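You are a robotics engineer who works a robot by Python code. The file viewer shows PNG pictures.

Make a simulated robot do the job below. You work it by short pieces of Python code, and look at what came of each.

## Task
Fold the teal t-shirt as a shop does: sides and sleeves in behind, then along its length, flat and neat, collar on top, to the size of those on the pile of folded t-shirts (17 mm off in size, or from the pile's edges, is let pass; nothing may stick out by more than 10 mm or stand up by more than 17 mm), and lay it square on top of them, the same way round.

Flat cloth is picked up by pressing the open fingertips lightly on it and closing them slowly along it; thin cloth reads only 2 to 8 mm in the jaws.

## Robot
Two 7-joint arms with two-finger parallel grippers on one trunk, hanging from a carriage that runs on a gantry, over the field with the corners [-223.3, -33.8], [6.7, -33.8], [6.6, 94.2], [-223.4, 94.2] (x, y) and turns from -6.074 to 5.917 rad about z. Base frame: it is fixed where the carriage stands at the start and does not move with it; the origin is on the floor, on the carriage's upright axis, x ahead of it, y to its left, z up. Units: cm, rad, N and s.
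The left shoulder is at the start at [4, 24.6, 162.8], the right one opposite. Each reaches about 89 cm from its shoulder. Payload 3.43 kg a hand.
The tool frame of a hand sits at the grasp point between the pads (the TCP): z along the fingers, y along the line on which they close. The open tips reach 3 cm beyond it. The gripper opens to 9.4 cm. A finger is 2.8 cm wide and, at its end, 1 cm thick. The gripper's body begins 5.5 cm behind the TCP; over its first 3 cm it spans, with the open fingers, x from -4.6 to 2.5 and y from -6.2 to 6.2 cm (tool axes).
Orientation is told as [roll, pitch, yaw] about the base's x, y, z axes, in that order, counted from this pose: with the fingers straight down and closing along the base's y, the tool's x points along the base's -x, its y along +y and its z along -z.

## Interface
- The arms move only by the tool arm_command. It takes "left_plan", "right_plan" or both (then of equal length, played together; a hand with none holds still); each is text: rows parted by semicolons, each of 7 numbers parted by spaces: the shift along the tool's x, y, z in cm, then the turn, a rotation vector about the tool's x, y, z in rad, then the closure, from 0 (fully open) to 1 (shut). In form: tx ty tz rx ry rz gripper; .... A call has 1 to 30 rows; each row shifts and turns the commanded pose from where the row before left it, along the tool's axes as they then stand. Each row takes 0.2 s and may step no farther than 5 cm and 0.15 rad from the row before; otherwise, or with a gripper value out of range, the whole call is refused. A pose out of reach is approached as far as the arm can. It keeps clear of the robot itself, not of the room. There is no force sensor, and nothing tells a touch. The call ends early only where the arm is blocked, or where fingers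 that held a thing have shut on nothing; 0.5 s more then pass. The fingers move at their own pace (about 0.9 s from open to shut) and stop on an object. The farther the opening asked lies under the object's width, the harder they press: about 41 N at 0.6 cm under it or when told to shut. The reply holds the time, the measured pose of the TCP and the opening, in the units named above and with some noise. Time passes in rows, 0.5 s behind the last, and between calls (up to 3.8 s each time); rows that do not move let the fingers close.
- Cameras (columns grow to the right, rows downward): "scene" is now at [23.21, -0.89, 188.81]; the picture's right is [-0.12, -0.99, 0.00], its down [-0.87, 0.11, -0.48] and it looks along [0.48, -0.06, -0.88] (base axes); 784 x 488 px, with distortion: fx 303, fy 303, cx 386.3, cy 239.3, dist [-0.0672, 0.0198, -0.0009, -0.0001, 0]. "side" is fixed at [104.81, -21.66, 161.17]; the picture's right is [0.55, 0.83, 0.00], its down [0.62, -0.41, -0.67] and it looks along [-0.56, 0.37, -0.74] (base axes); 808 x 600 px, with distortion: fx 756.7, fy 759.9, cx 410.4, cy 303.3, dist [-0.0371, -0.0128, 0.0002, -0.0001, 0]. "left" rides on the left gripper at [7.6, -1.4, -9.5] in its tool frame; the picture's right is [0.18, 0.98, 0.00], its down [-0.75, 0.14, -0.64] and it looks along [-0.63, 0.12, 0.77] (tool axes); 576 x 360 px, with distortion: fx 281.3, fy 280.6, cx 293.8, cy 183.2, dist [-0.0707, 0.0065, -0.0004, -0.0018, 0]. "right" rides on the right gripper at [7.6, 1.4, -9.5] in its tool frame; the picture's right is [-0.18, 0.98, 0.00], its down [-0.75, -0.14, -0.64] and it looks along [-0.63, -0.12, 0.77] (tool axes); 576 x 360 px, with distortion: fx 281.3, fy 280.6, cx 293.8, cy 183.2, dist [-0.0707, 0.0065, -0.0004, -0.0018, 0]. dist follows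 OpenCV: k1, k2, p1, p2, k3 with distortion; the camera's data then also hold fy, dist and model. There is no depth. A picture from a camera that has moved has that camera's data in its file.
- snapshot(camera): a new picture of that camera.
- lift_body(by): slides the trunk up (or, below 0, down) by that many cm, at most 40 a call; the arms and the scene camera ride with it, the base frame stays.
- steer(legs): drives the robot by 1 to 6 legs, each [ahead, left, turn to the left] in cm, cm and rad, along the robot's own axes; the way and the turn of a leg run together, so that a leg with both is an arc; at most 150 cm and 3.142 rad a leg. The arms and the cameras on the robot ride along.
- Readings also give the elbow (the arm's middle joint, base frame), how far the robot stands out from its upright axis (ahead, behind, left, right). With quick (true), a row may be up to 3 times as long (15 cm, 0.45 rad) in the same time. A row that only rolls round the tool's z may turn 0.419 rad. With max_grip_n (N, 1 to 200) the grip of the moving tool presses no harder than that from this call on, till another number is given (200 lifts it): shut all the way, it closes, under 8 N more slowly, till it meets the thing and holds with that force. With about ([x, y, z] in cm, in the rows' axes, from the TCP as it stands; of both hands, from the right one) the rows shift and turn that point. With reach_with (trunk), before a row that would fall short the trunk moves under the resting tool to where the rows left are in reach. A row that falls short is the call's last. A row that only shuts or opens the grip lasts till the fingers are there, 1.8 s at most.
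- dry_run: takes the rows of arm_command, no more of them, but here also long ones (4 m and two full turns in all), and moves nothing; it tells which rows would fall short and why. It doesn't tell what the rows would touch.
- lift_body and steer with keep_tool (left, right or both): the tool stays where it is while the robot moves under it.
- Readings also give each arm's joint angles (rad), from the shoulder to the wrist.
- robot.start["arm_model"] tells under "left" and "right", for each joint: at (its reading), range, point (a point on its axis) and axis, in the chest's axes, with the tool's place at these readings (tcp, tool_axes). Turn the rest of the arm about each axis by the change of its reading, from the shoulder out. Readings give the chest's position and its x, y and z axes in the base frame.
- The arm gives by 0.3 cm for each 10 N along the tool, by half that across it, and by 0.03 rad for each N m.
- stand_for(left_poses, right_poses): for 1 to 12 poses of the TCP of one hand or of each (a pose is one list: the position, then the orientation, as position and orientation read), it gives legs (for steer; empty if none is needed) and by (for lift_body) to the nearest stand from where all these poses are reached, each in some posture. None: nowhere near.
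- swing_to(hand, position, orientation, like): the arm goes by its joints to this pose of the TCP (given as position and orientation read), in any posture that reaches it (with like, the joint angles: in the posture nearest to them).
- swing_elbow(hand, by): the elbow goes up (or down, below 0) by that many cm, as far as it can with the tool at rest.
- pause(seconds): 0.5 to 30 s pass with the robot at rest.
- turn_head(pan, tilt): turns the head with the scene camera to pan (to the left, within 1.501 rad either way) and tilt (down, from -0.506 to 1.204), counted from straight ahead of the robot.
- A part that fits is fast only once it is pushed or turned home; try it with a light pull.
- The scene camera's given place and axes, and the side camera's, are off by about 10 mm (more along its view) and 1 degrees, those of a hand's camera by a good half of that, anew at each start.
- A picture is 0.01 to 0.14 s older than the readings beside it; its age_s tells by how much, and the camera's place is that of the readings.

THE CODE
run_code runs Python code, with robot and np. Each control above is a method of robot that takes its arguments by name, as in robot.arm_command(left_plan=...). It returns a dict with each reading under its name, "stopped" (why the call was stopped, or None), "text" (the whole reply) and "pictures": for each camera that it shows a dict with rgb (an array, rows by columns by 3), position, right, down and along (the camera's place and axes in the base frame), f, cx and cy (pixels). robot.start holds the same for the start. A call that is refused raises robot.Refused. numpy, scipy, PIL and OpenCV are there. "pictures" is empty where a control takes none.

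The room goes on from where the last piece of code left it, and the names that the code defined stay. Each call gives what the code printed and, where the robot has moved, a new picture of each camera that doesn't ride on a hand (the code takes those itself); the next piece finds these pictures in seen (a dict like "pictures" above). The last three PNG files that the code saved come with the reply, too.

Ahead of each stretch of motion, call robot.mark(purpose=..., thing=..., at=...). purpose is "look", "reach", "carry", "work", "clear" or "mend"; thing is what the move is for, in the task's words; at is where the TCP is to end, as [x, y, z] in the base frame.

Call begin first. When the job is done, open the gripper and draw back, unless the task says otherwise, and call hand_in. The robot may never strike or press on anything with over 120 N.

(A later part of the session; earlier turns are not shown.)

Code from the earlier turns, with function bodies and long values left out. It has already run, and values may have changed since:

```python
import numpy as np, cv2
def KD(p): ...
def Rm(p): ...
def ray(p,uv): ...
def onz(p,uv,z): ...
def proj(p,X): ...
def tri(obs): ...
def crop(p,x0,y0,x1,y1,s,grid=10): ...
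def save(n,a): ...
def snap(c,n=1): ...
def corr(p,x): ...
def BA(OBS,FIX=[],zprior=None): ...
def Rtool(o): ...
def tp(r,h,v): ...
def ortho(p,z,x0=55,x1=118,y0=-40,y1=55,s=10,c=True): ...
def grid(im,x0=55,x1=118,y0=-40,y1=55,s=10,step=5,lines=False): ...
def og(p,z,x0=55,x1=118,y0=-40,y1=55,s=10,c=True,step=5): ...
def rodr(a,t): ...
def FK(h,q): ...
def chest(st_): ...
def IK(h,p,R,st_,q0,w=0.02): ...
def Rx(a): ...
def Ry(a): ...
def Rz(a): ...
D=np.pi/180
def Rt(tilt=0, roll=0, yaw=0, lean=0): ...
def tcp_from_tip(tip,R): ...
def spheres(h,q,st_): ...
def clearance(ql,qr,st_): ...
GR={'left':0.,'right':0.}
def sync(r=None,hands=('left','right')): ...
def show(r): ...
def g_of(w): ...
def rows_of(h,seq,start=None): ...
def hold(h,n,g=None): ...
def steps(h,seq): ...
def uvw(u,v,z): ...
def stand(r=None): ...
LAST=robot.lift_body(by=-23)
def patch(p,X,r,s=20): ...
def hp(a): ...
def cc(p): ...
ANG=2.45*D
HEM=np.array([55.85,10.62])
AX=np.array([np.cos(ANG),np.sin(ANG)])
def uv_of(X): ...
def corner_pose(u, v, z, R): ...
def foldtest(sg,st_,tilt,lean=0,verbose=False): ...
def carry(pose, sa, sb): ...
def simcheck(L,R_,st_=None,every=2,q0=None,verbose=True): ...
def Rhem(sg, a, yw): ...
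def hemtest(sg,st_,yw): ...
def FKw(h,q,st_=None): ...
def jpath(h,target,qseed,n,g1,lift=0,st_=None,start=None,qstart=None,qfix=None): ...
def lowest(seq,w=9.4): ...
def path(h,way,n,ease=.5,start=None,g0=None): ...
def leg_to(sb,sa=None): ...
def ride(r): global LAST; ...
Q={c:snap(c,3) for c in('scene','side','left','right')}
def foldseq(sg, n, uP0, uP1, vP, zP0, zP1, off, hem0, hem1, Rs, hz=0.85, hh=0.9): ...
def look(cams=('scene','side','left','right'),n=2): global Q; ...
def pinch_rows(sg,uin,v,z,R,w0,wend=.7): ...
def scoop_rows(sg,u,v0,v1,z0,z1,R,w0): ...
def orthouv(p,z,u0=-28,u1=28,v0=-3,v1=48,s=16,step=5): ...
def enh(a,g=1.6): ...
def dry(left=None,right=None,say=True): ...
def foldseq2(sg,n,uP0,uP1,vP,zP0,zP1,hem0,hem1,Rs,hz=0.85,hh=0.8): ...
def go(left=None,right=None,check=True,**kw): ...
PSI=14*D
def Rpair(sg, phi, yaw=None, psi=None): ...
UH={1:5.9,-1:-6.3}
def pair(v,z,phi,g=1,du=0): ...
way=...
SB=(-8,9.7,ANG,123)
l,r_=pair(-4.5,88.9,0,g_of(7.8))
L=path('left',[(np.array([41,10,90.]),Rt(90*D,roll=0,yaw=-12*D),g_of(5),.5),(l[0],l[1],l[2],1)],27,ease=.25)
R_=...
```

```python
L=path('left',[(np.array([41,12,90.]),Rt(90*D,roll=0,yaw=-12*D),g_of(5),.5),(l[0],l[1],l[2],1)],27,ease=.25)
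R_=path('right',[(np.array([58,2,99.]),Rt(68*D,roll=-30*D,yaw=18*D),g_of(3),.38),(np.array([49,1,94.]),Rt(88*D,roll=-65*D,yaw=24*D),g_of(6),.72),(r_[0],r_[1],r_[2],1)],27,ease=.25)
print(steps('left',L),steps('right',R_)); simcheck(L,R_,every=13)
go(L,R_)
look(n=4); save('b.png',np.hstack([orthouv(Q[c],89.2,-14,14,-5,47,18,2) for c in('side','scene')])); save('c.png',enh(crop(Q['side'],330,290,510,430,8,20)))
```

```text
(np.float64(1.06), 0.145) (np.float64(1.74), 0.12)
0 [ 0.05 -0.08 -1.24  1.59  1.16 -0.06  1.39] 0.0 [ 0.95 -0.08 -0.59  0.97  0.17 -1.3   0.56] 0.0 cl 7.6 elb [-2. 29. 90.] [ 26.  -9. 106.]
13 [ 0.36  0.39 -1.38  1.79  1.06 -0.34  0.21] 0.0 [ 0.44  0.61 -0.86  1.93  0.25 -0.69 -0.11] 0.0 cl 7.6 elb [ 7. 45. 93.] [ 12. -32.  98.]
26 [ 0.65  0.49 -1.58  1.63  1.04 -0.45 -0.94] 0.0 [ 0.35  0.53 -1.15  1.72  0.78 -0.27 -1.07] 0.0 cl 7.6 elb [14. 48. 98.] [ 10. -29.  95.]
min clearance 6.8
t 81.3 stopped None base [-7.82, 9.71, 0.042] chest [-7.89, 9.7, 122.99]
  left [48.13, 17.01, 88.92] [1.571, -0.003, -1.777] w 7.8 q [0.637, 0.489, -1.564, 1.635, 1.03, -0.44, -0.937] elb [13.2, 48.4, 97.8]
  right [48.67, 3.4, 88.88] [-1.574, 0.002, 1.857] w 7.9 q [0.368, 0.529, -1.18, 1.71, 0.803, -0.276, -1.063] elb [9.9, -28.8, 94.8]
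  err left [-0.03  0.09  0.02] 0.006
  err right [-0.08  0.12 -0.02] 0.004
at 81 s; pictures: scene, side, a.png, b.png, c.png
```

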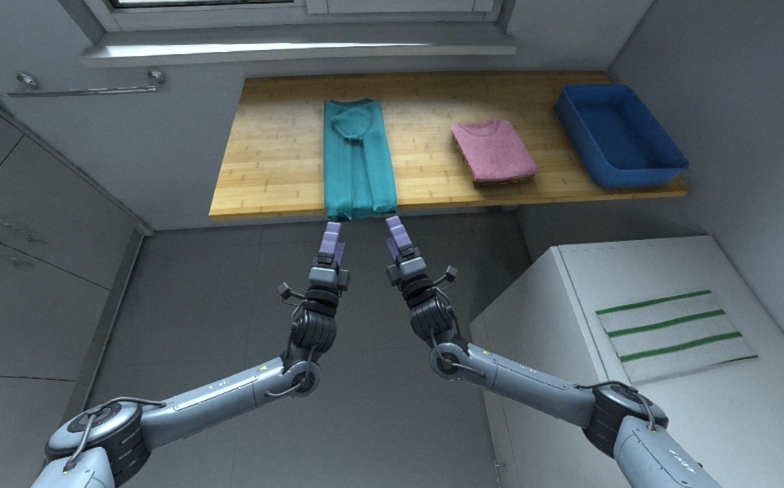

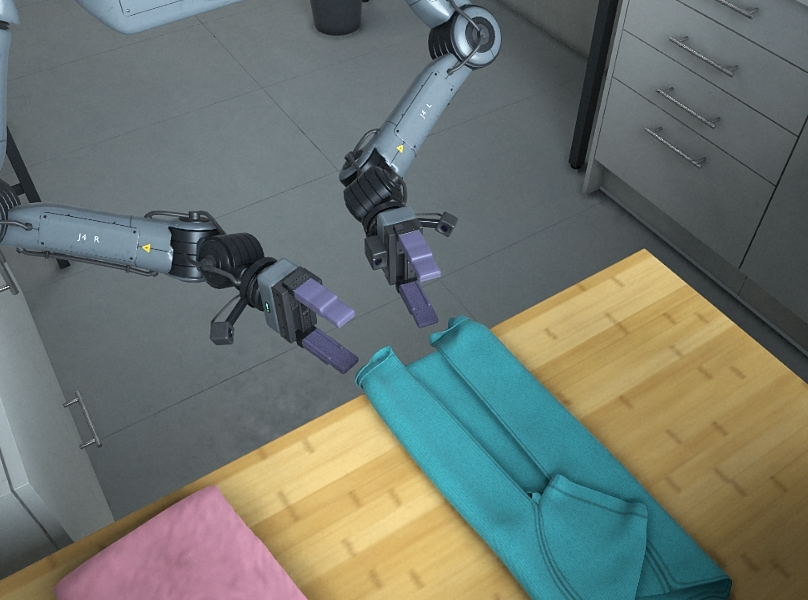

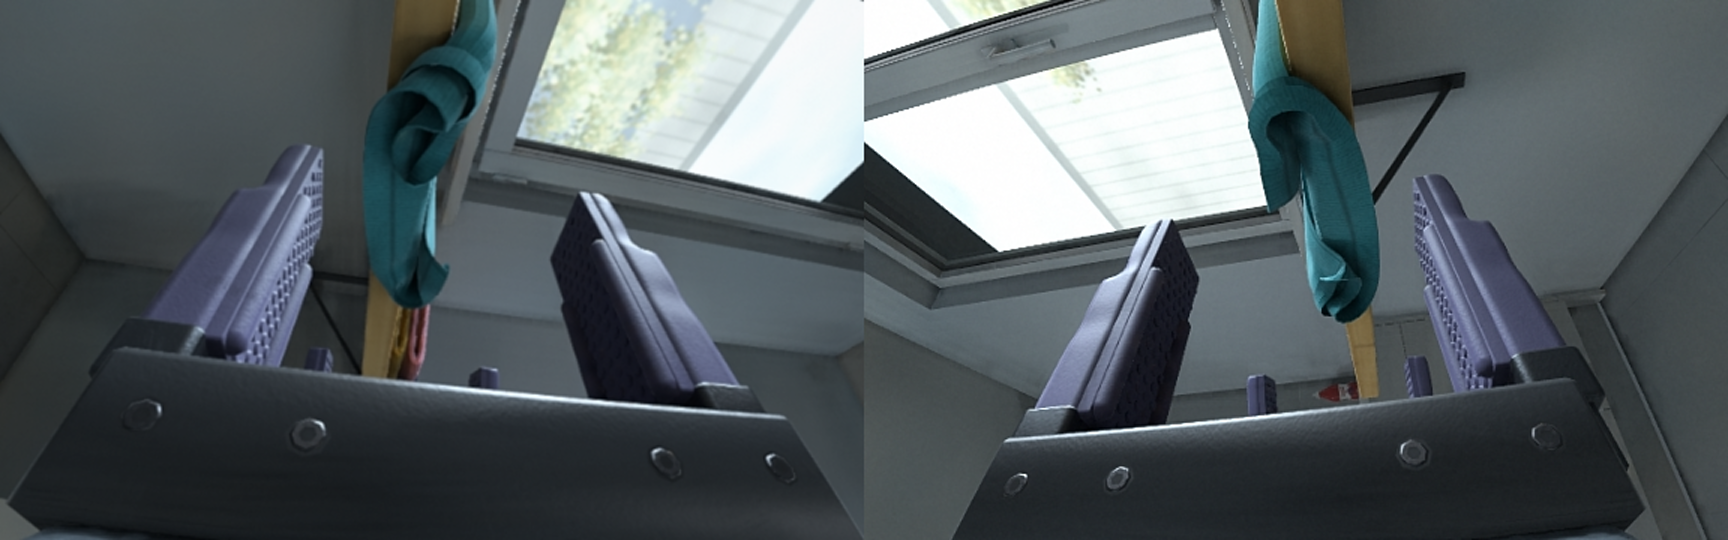

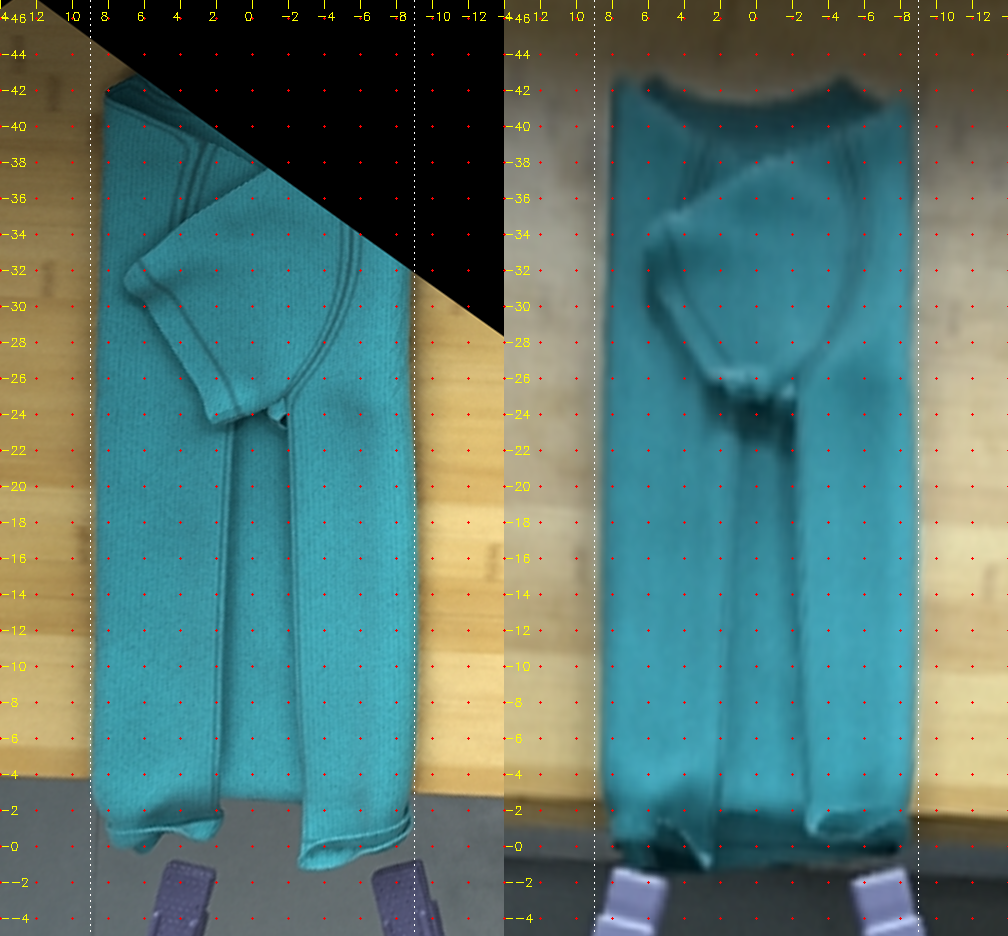

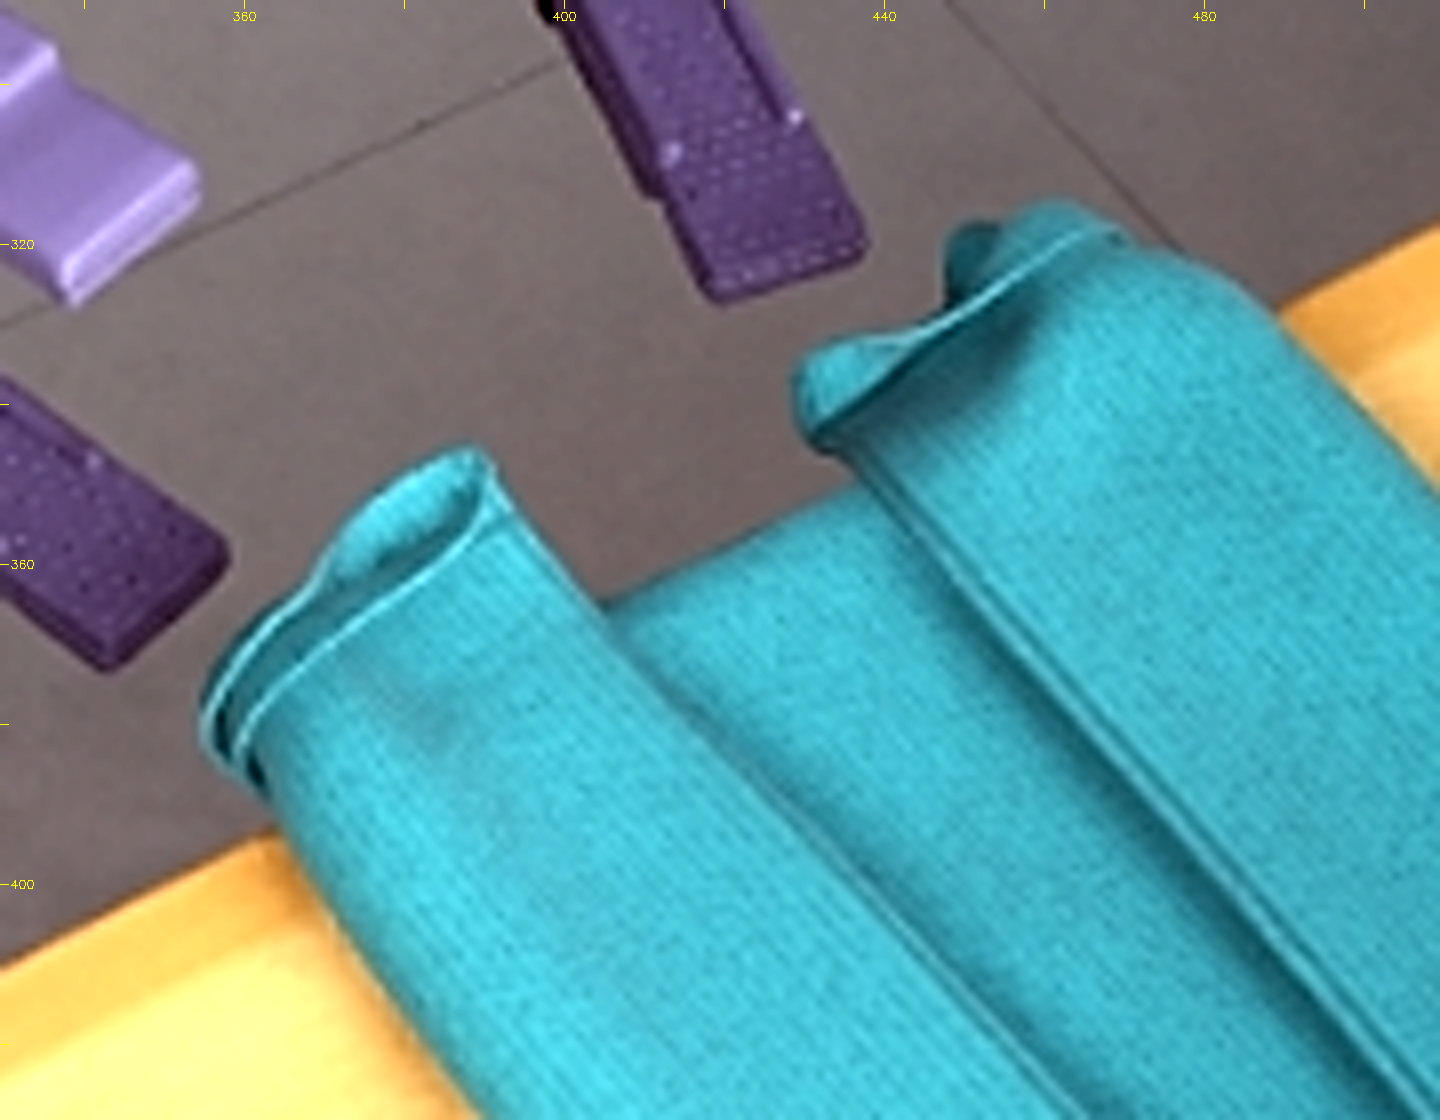

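```python
RL0,RR0=Rpair(1,0),Rpair(-1,0)
L=path('left',[(tcp_from_tip(uvw(5.7,-1.5,88.2),RL0),RL0,GR['left']),(tcp_from_tip(uvw(5.7,2.55,88.1),RL0),RL0,GR['left'])],6)
R_=path('right',[(tcp_from_tip(uvw(-6.2,-1.5,88.3),RR0),RR0,GR['right']),(tcp_from_tip(uvw(-6.2,1.95,88.3),RR0),RR0,GR['right'])],6)
robot.mark(purpose='reach',thing='teal t-shirt, hem',at=[float(x) for x in L[-1][0]])
go(L,R_); print(tp(LAST,'left',(1.4,0,3)),tp(LAST,'right',(1.4,0,3)))
look()
```

```text
t 82.9 stopped None base [-7.82, 9.71, 0.042] chest [-7.9, 9.67, 122.98]
  left [55.2, 17.03, 88.08] [1.571, -0.005, -1.777] w 7.8 q [0.714, 0.407, -1.51, 1.395, 0.866, -0.398, -0.759] elb [15.9, 45.9, 98.7]
  right [55.08, 3.68, 88.26] [-1.574, 0.002, 1.857] w 7.9 q [0.466, 0.447, -1.129, 1.501, 0.681, -0.236, -0.956] elb [13.1, -26.2, 95.2]
  err left [-0.01  0.01 -0.02] 0.007
  err right [-0.11  0.02 -0.04] 0.004
[58.4230864  17.78609077 88.07361104] [58.35318393  3.18390233 88.27241098]
at 83 s; pictures: scene, side, a.png
```

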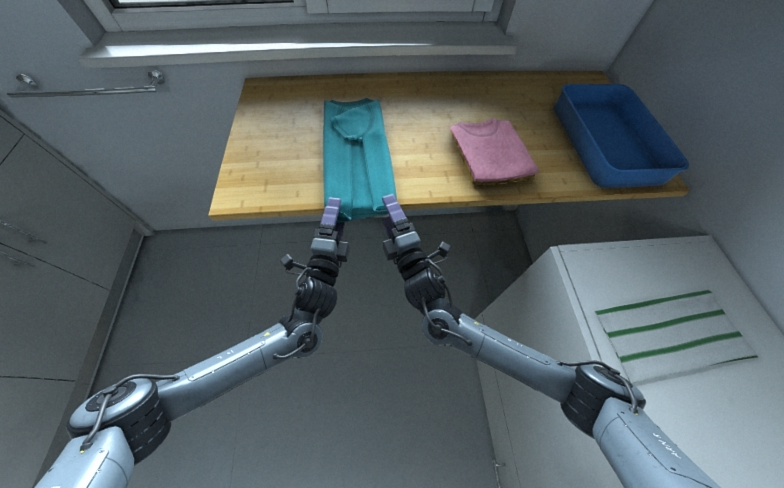

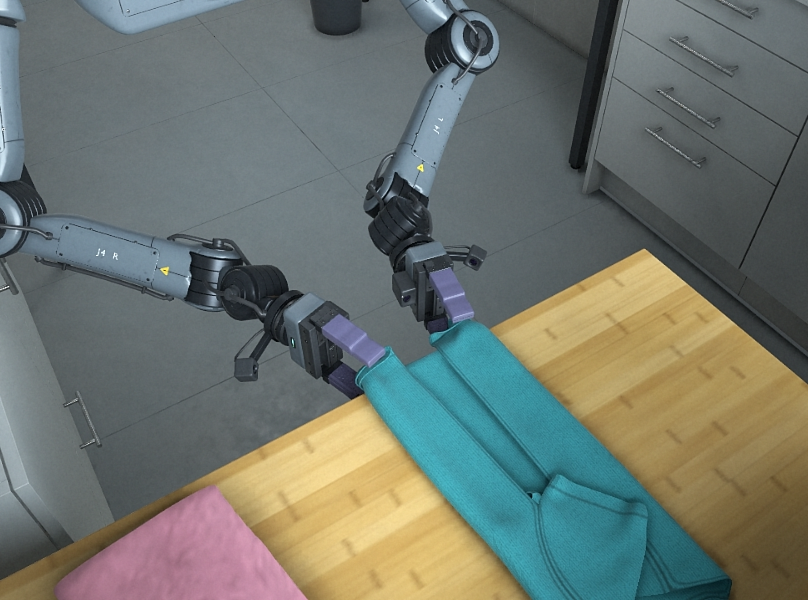

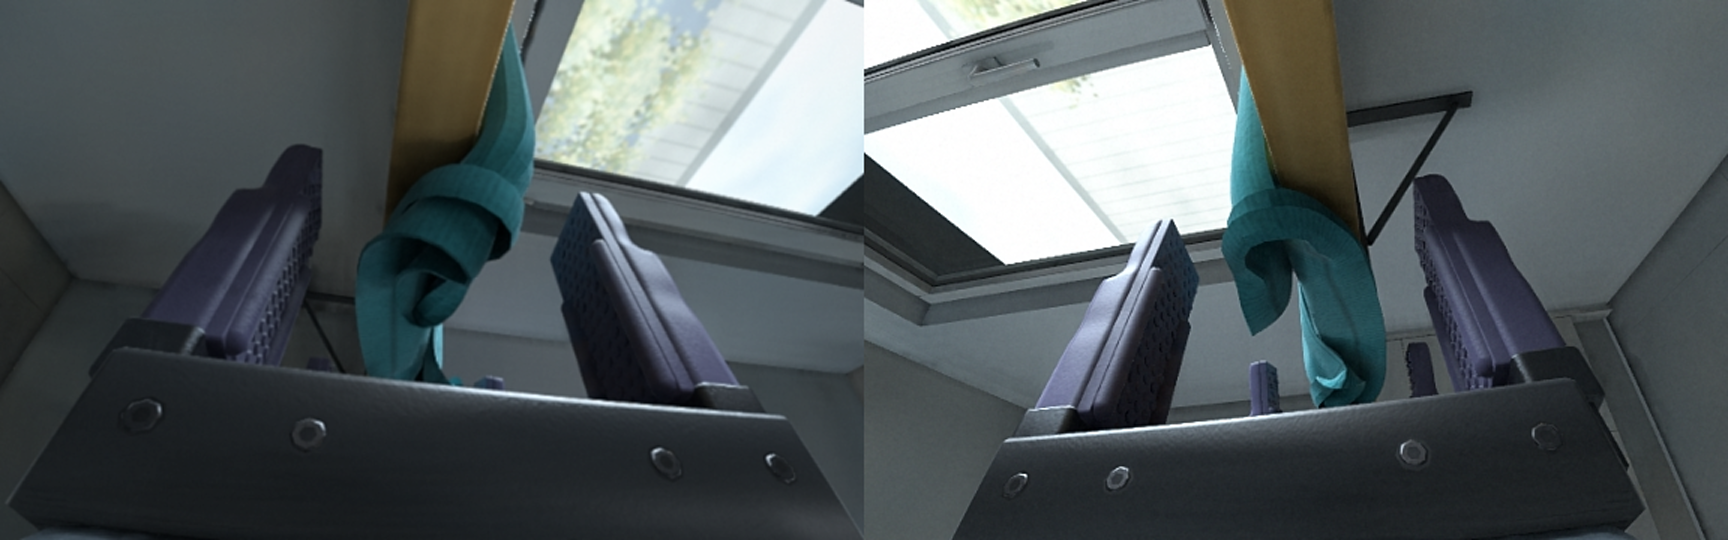

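```python
robot.mark(purpose='work',thing='teal t-shirt, hem',at=[float(x) for x in tcp_from_tip(uvw(5.7,1.8,88.8),RL0)])
go(scoop_rows(1,5.7,2.55,1.85,88.1,88.8,RL0,7.8),scoop_rows(-1,6.2,1.95,1.7,88.3,88.8,RR0,7.9))
look(n=3); save('b.png',np.hstack([orthouv(Q[c],88.7,-14,14,-5,47,18,2) for c in('side','scene')])); save('c.png',np.hstack([enh(crop(Q['left'],220,40,400,250,4,20)),enh(crop(Q['right'],190,40,370,250,4,20))]))
```

```text
t 85.4 stopped None base [-7.82, 9.71, 0.042] chest [-7.89, 9.69, 122.98]
  left [54.52, 16.98, 88.82] [1.569, -0.003, -1.777] w 0.65 q [0.712, 0.424, -1.51, 1.442, 0.876, -0.419, -0.785] elb [15.8, 46.4, 98.8]
  right [54.87, 3.75, 88.78] [-1.572, 0.0, 1.857] w 0.65 q [0.464, 0.454, -1.127, 1.525, 0.681, -0.251, -0.965] elb [13.0, -26.4, 95.3]
  err left [ 0.   -0.01  0.02] 0.006
  err right [-0.07  0.1  -0.02] 0.002
at 85 s; pictures: scene, side, a.png, b.png, c.png
```

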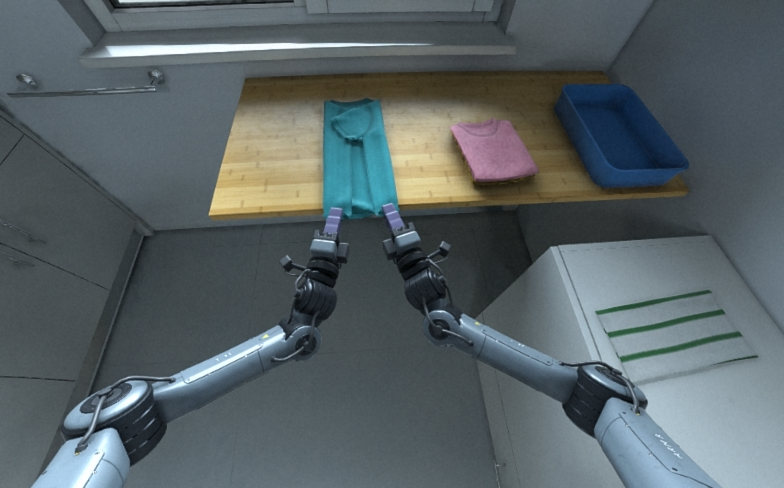

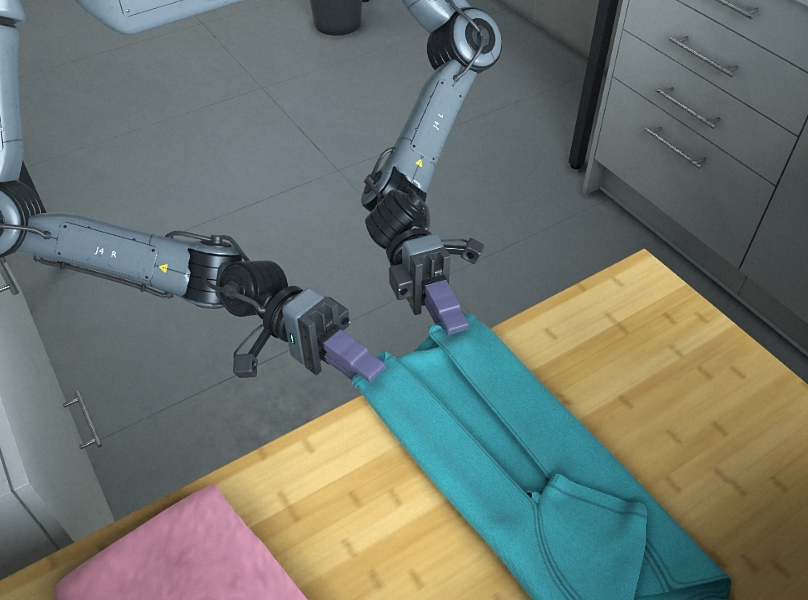

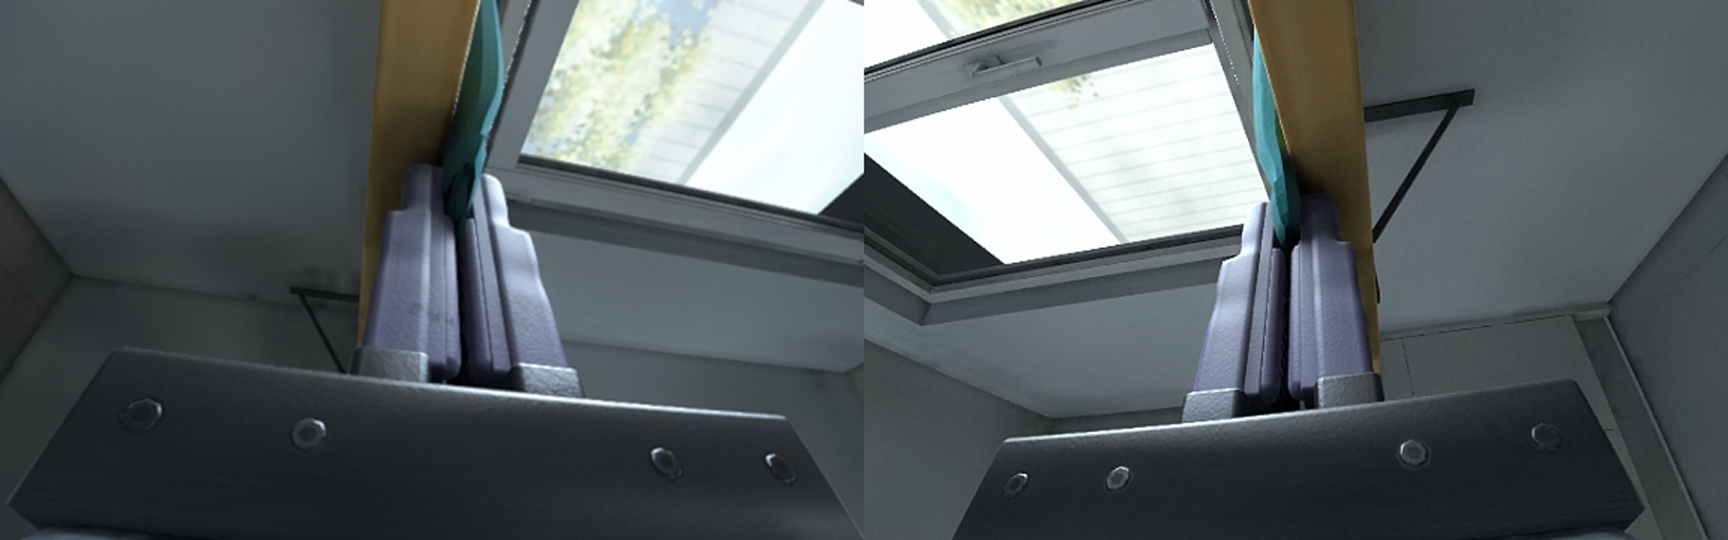

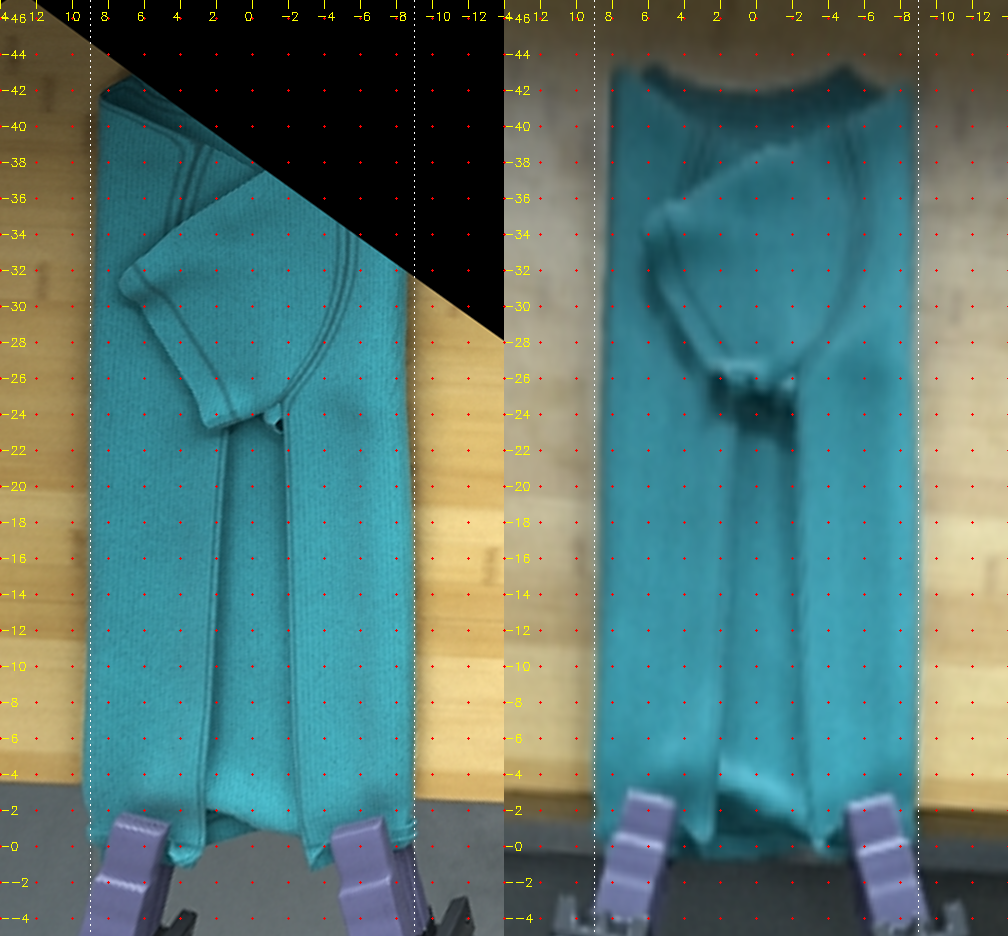

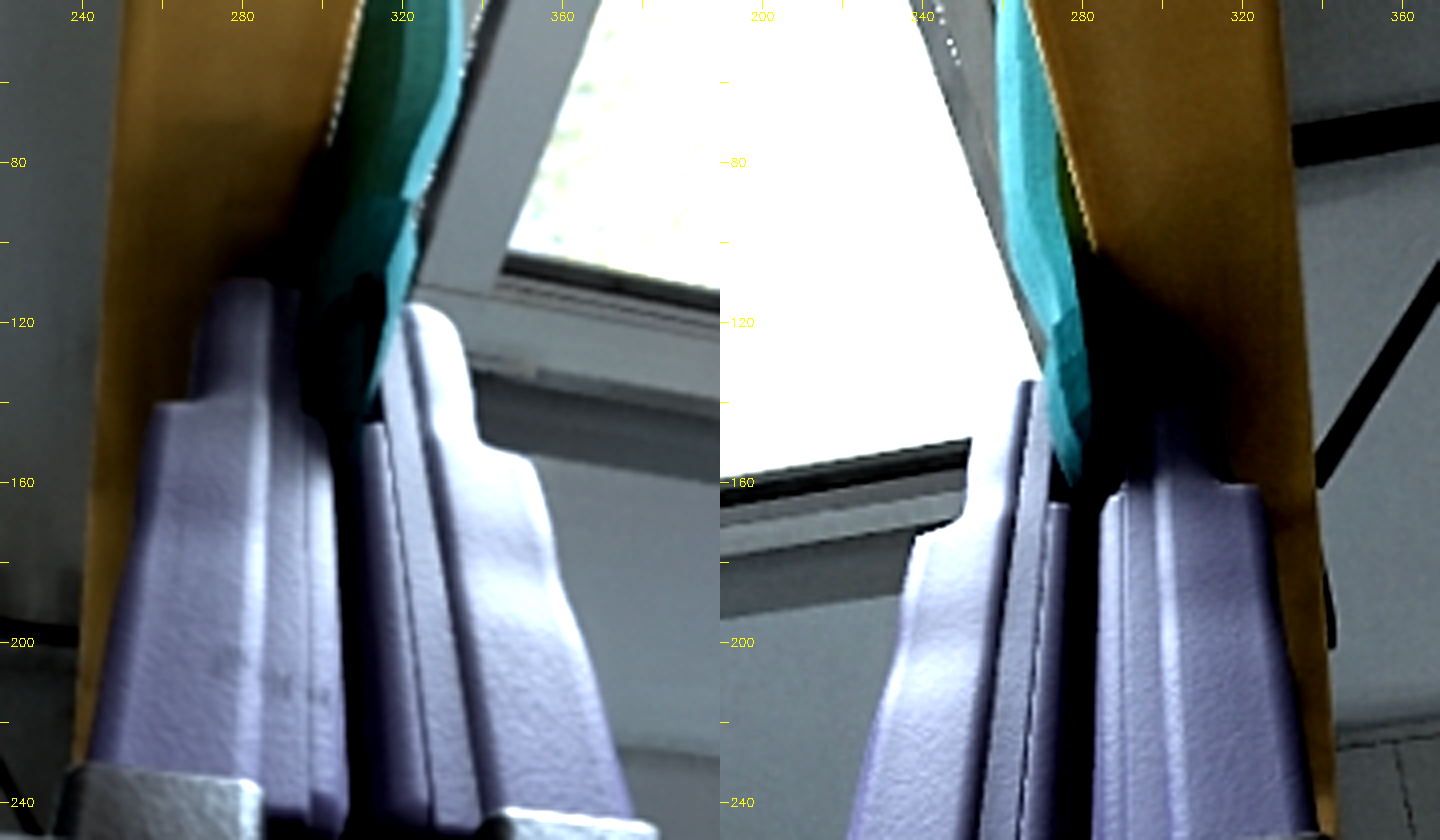

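```python
UH={1:5.7,-1:-6.2}
def pairpath(way,n,ease=.4,g=1):
    W=[pair(*w[:3],g=(w[3] if len(w)>3 else g)) for w in way]
    P=np.array([[tp(LAST,'left',(0,0,3))@np.r_[AX,0]-HEM@AX,tp(LAST,'left',(0,0,3))[2]]]+[w[:2] for w in way]); d=np.r_[0,np.cumsum(np.linalg.norm(np.diff(P,axis=0),axis=1))]; fr=d[1:]/d[-1]
    return path('left',[(*w[0],f) for w,f in zip(W,fr)],n,ease),path('right',[(*w[1],f) for w,f in zip(W,fr)],n,ease)
L,R_=pairpath([(-3.5,92,10),(-9,98.5,24),(-10.5,103,32)],20)
print(steps('left',L),steps('right',R_)); simcheck(L,R_,every=6)
robot.mark(purpose='work',thing='teal t-shirt, fold along its length',at=[float(x) for x in L[-1][0]])
go(L,R_)
look(n=2); save('b.png',np.hstack([orthouv(Q[c],88.7,-14,14,-5,47,18,2) for c in('side','scene')]))
```

```text
(np.float64(1.47), 0.039) (np.float64(1.47), 0.039)
0 [ 0.71  0.44 -1.51  1.48  0.88 -0.45 -0.8 ] 0.0 [ 0.46  0.47 -1.12  1.56  0.67 -0.28 -0.97] 0.0 cl 7.3 elb [16. 47. 99.] [ 13. -27.  95.]
6 [ 0.71  0.54 -1.49  1.78  0.84 -0.69 -0.88] 0.0 [ 0.42  0.57 -1.1   1.85  0.62 -0.56 -1.  ] 0.0 cl 7.3 elb [ 15.  50. 100.] [ 11. -30.  96.]
12 [ 0.72  0.63 -1.34  2.13  0.61 -1.1  -0.82] 0.0 [ 0.42  0.65 -0.98  2.18  0.4  -1.01 -0.89] 0.0 cl 7.3 elb [ 14.  53. 102.] [ 11. -33.  98.]
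18 [ 0.38  0.36 -0.73  2.25  0.08 -1.37 -0.88] 0.0 [ 0.19  0.21 -0.38  2.29 -0.32 -1.34 -0.86] 0.0 cl 7.3 elb [ 9. 45. 94.] [  6. -20.  91.]
19 [ 0.36  0.31 -0.68  2.25  0.06 -1.41 -0.93] 0.0 [ 0.17  0.12 -0.33  2.3  -0.36 -1.38 -0.92] 0.0 cl 7.3 elb [ 9. 43. 93.] [  6. -17.  90.]
min clearance 7.3
t 89.9 stopped None base [-7.82, 9.71, 0.042] chest [-7.9, 9.7, 123.02]
  left [42.6, 16.52, 104.55] [1.028, -0.129, -1.74] w 0.65 q [0.347, 0.297, -0.625, 2.255, -0.12, -1.401, -0.801] elb [8.3, 43.2, 92.9]
  right [43.12, 3.18, 104.46] [-1.023, -0.126, 1.817] w 0.65 q [0.195, 0.133, -0.311, 2.295, -0.522, -1.384, -0.749] elb [6.7, -17.9, 90.5]
  err left [-0.02  0.03  0.01] 0.004
  err right [-0.07  0.03 -0.08] 0.006
at 90 s; pictures: scene, side, a.png, b.png
```

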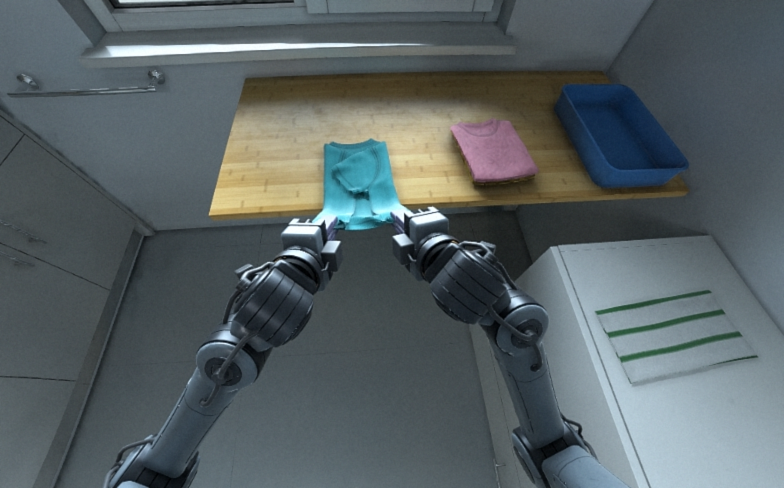

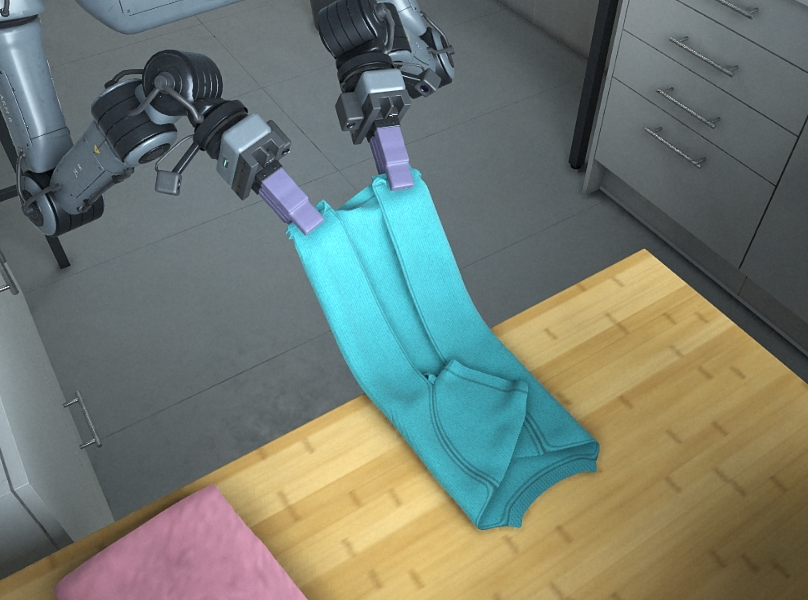

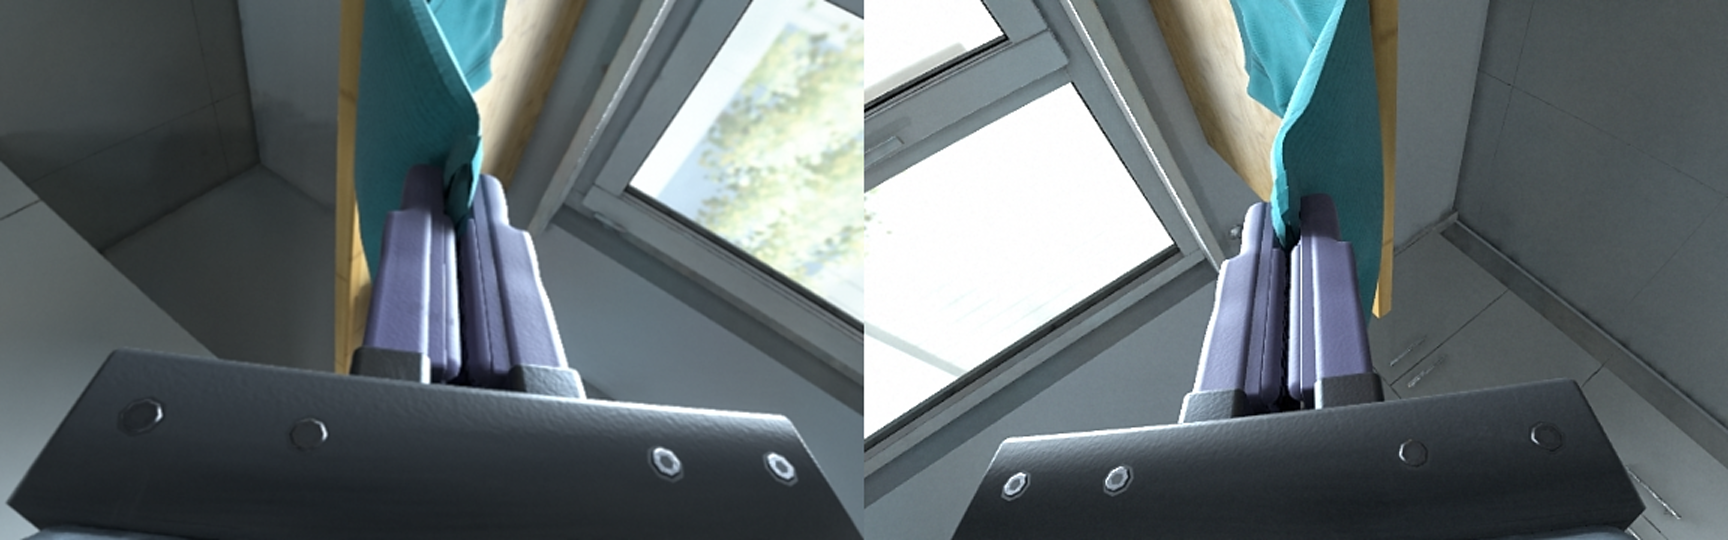

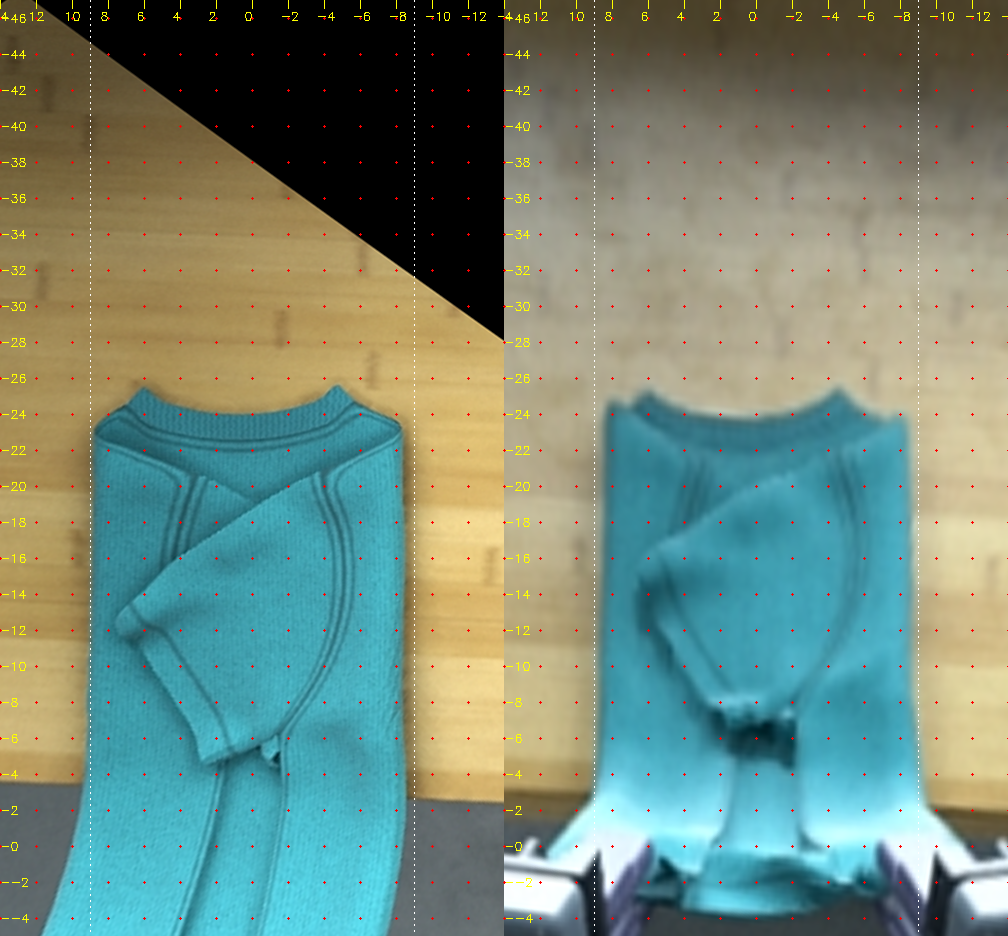

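```python
S0=(6.3,10.25,ANG,123)
robot.mark(purpose='work',thing='teal t-shirt, fold along its length',at=[float(x) for x in pair(21.3,91.2,85)[0][0]])
ride(robot.steer(legs=[leg_to(S0)]))
UH={1:5.5,-1:-6.4}
print(uv_of(tp(LAST,'left',(0,0,3))),uv_of(tp(LAST,'right',(0,0,3))))
L,R_=pairpath([(8,102,46),(13,97.6,64),(18.5,93.2,80)],16)
print(steps('left',L),steps('right',R_)); simcheck(L,R_,every=4); dry(L,R_)
e=[pair(21.3,91.2,85),pair(25,91.4,76)]; dry(L+[k[0] for k in e],R_+[k[1] for k in e])
```

```text
t 92.2 stopped None base [6.22, 9.95, 0.046] chest [6.31, 10.18, 123.03]
  left [56.78, 17.2, 104.58] [1.028, -0.129, -1.737] w 0.65 q [0.349, 0.298, -0.627, 2.255, -0.119, -1.4, -0.799] elb [22.4, 43.8, 93.0]
  right [57.37, 3.89, 104.57] [-1.024, -0.126, 1.822] w 0.65 q [0.197, 0.133, -0.311, 2.295, -0.522, -1.384, -0.749] elb [21.0, -17.3, 90.6]
[5.80633254 3.68199735] [-6.0667514   3.69747032]
(np.float64(1.71), 0.074) (np.float64(1.72), 0.074)
0 [ 0.31  0.19 -0.54  2.22 -0.16 -1.43 -0.89] 0.0 [ 0.19 -0.   -0.23  2.26 -0.56 -1.43 -0.85] 0.0 cl 7.3 elb [22. 40. 92.] [ 21. -13.  90.]
4 [ 0.36 -0.15 -0.31  2.03 -0.2  -1.62 -1.14] 0.0 [ 0.32 -0.3  -0.04  2.07 -0.56 -1.65 -1.1 ] 0.0 cl 7.3 elb [24. 30. 93.] [24. -4. 93.]
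8 [ 0.53 -0.28 -0.13  1.68 -0.18 -1.74 -1.25] 0.0 [ 0.53 -0.34  0.08  1.72 -0.49 -1.79 -1.15] 0.0 cl 7.3 elb [29. 26. 97.] [30. -2. 97.]
12 [ 0.72 -0.31 -0.02  1.31 -0.15 -1.76 -1.28] 0.0 [ 0.73 -0.3   0.15  1.35 -0.42 -1.81 -1.16] 0.0 cl 7.3 elb [ 33.  26. 101.] [ 35.  -3. 101.]
15 [ 0.84 -0.31  0.04  1.1  -0.13 -1.74 -1.29] 0.0 [ 0.83 -0.27  0.17  1.14 -0.38 -1.78 -1.17] 0.0 cl 7.3 elb [ 36.  26. 104.] [ 37.  -4. 103.]
min clearance 7.3
every row is in reach
every row is in reach
at 92 s; pictures: scene, side
```

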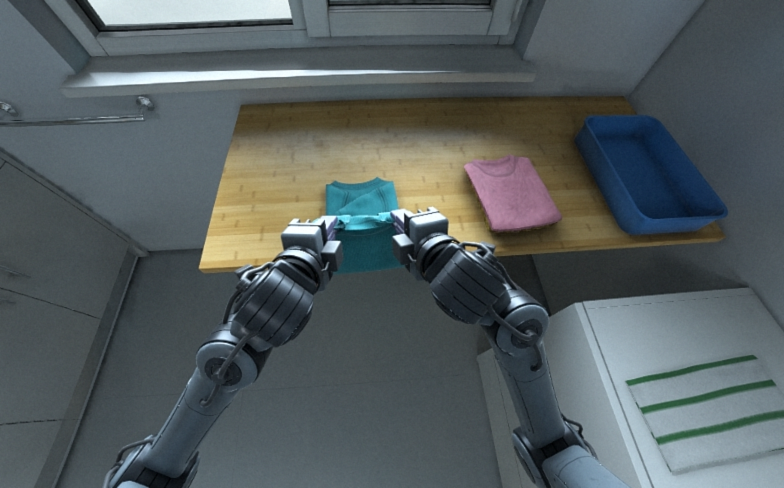

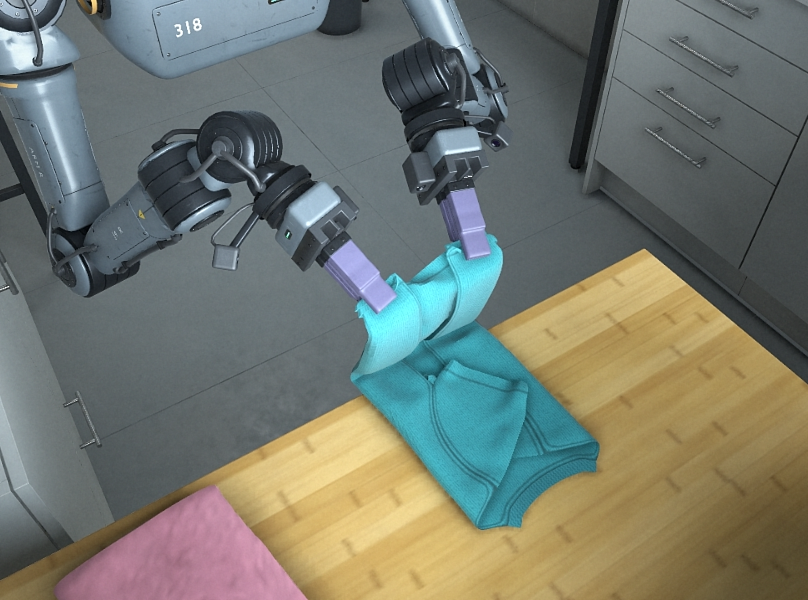

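```python
L,R_=pairpath([(8,101.3,47),(13,96.8,66),(18,92.8,82)],16)
go(L,R_)
look(n=3); save('b.png',np.hstack([orthouv(Q[c],89.5,-14,14,-5,31,24,2) for c in('side','scene')])); save('c.png',enh(crop(Q['side'],330,310,630,560,5,20)))
```

```text
t 97.3 stopped None base [6.26, 9.95, 0.046] chest [6.29, 10.2, 122.98]
  left [73.1, 17.65, 95.59] [0.141, -0.243, -1.564] w 0.65 q [0.841, -0.307, 0.026, 1.082, -0.035, -1.763, -1.365] elb [35.8, 26.0, 103.8]
  right [73.76, 4.23, 95.67] [-0.145, -0.239, 1.644] w 0.6 q [0.824, -0.244, -0.009, 1.14, 0.23, -1.806, -1.63] elb [37.3, -4.8, 103.0]
  err left [-0.06  0.06 -0.09] 0.004
  err right [ 0.03 -0.02 -0.01] 0.005
at 98 s; pictures: scene, side, a.png, b.png, c.png
```

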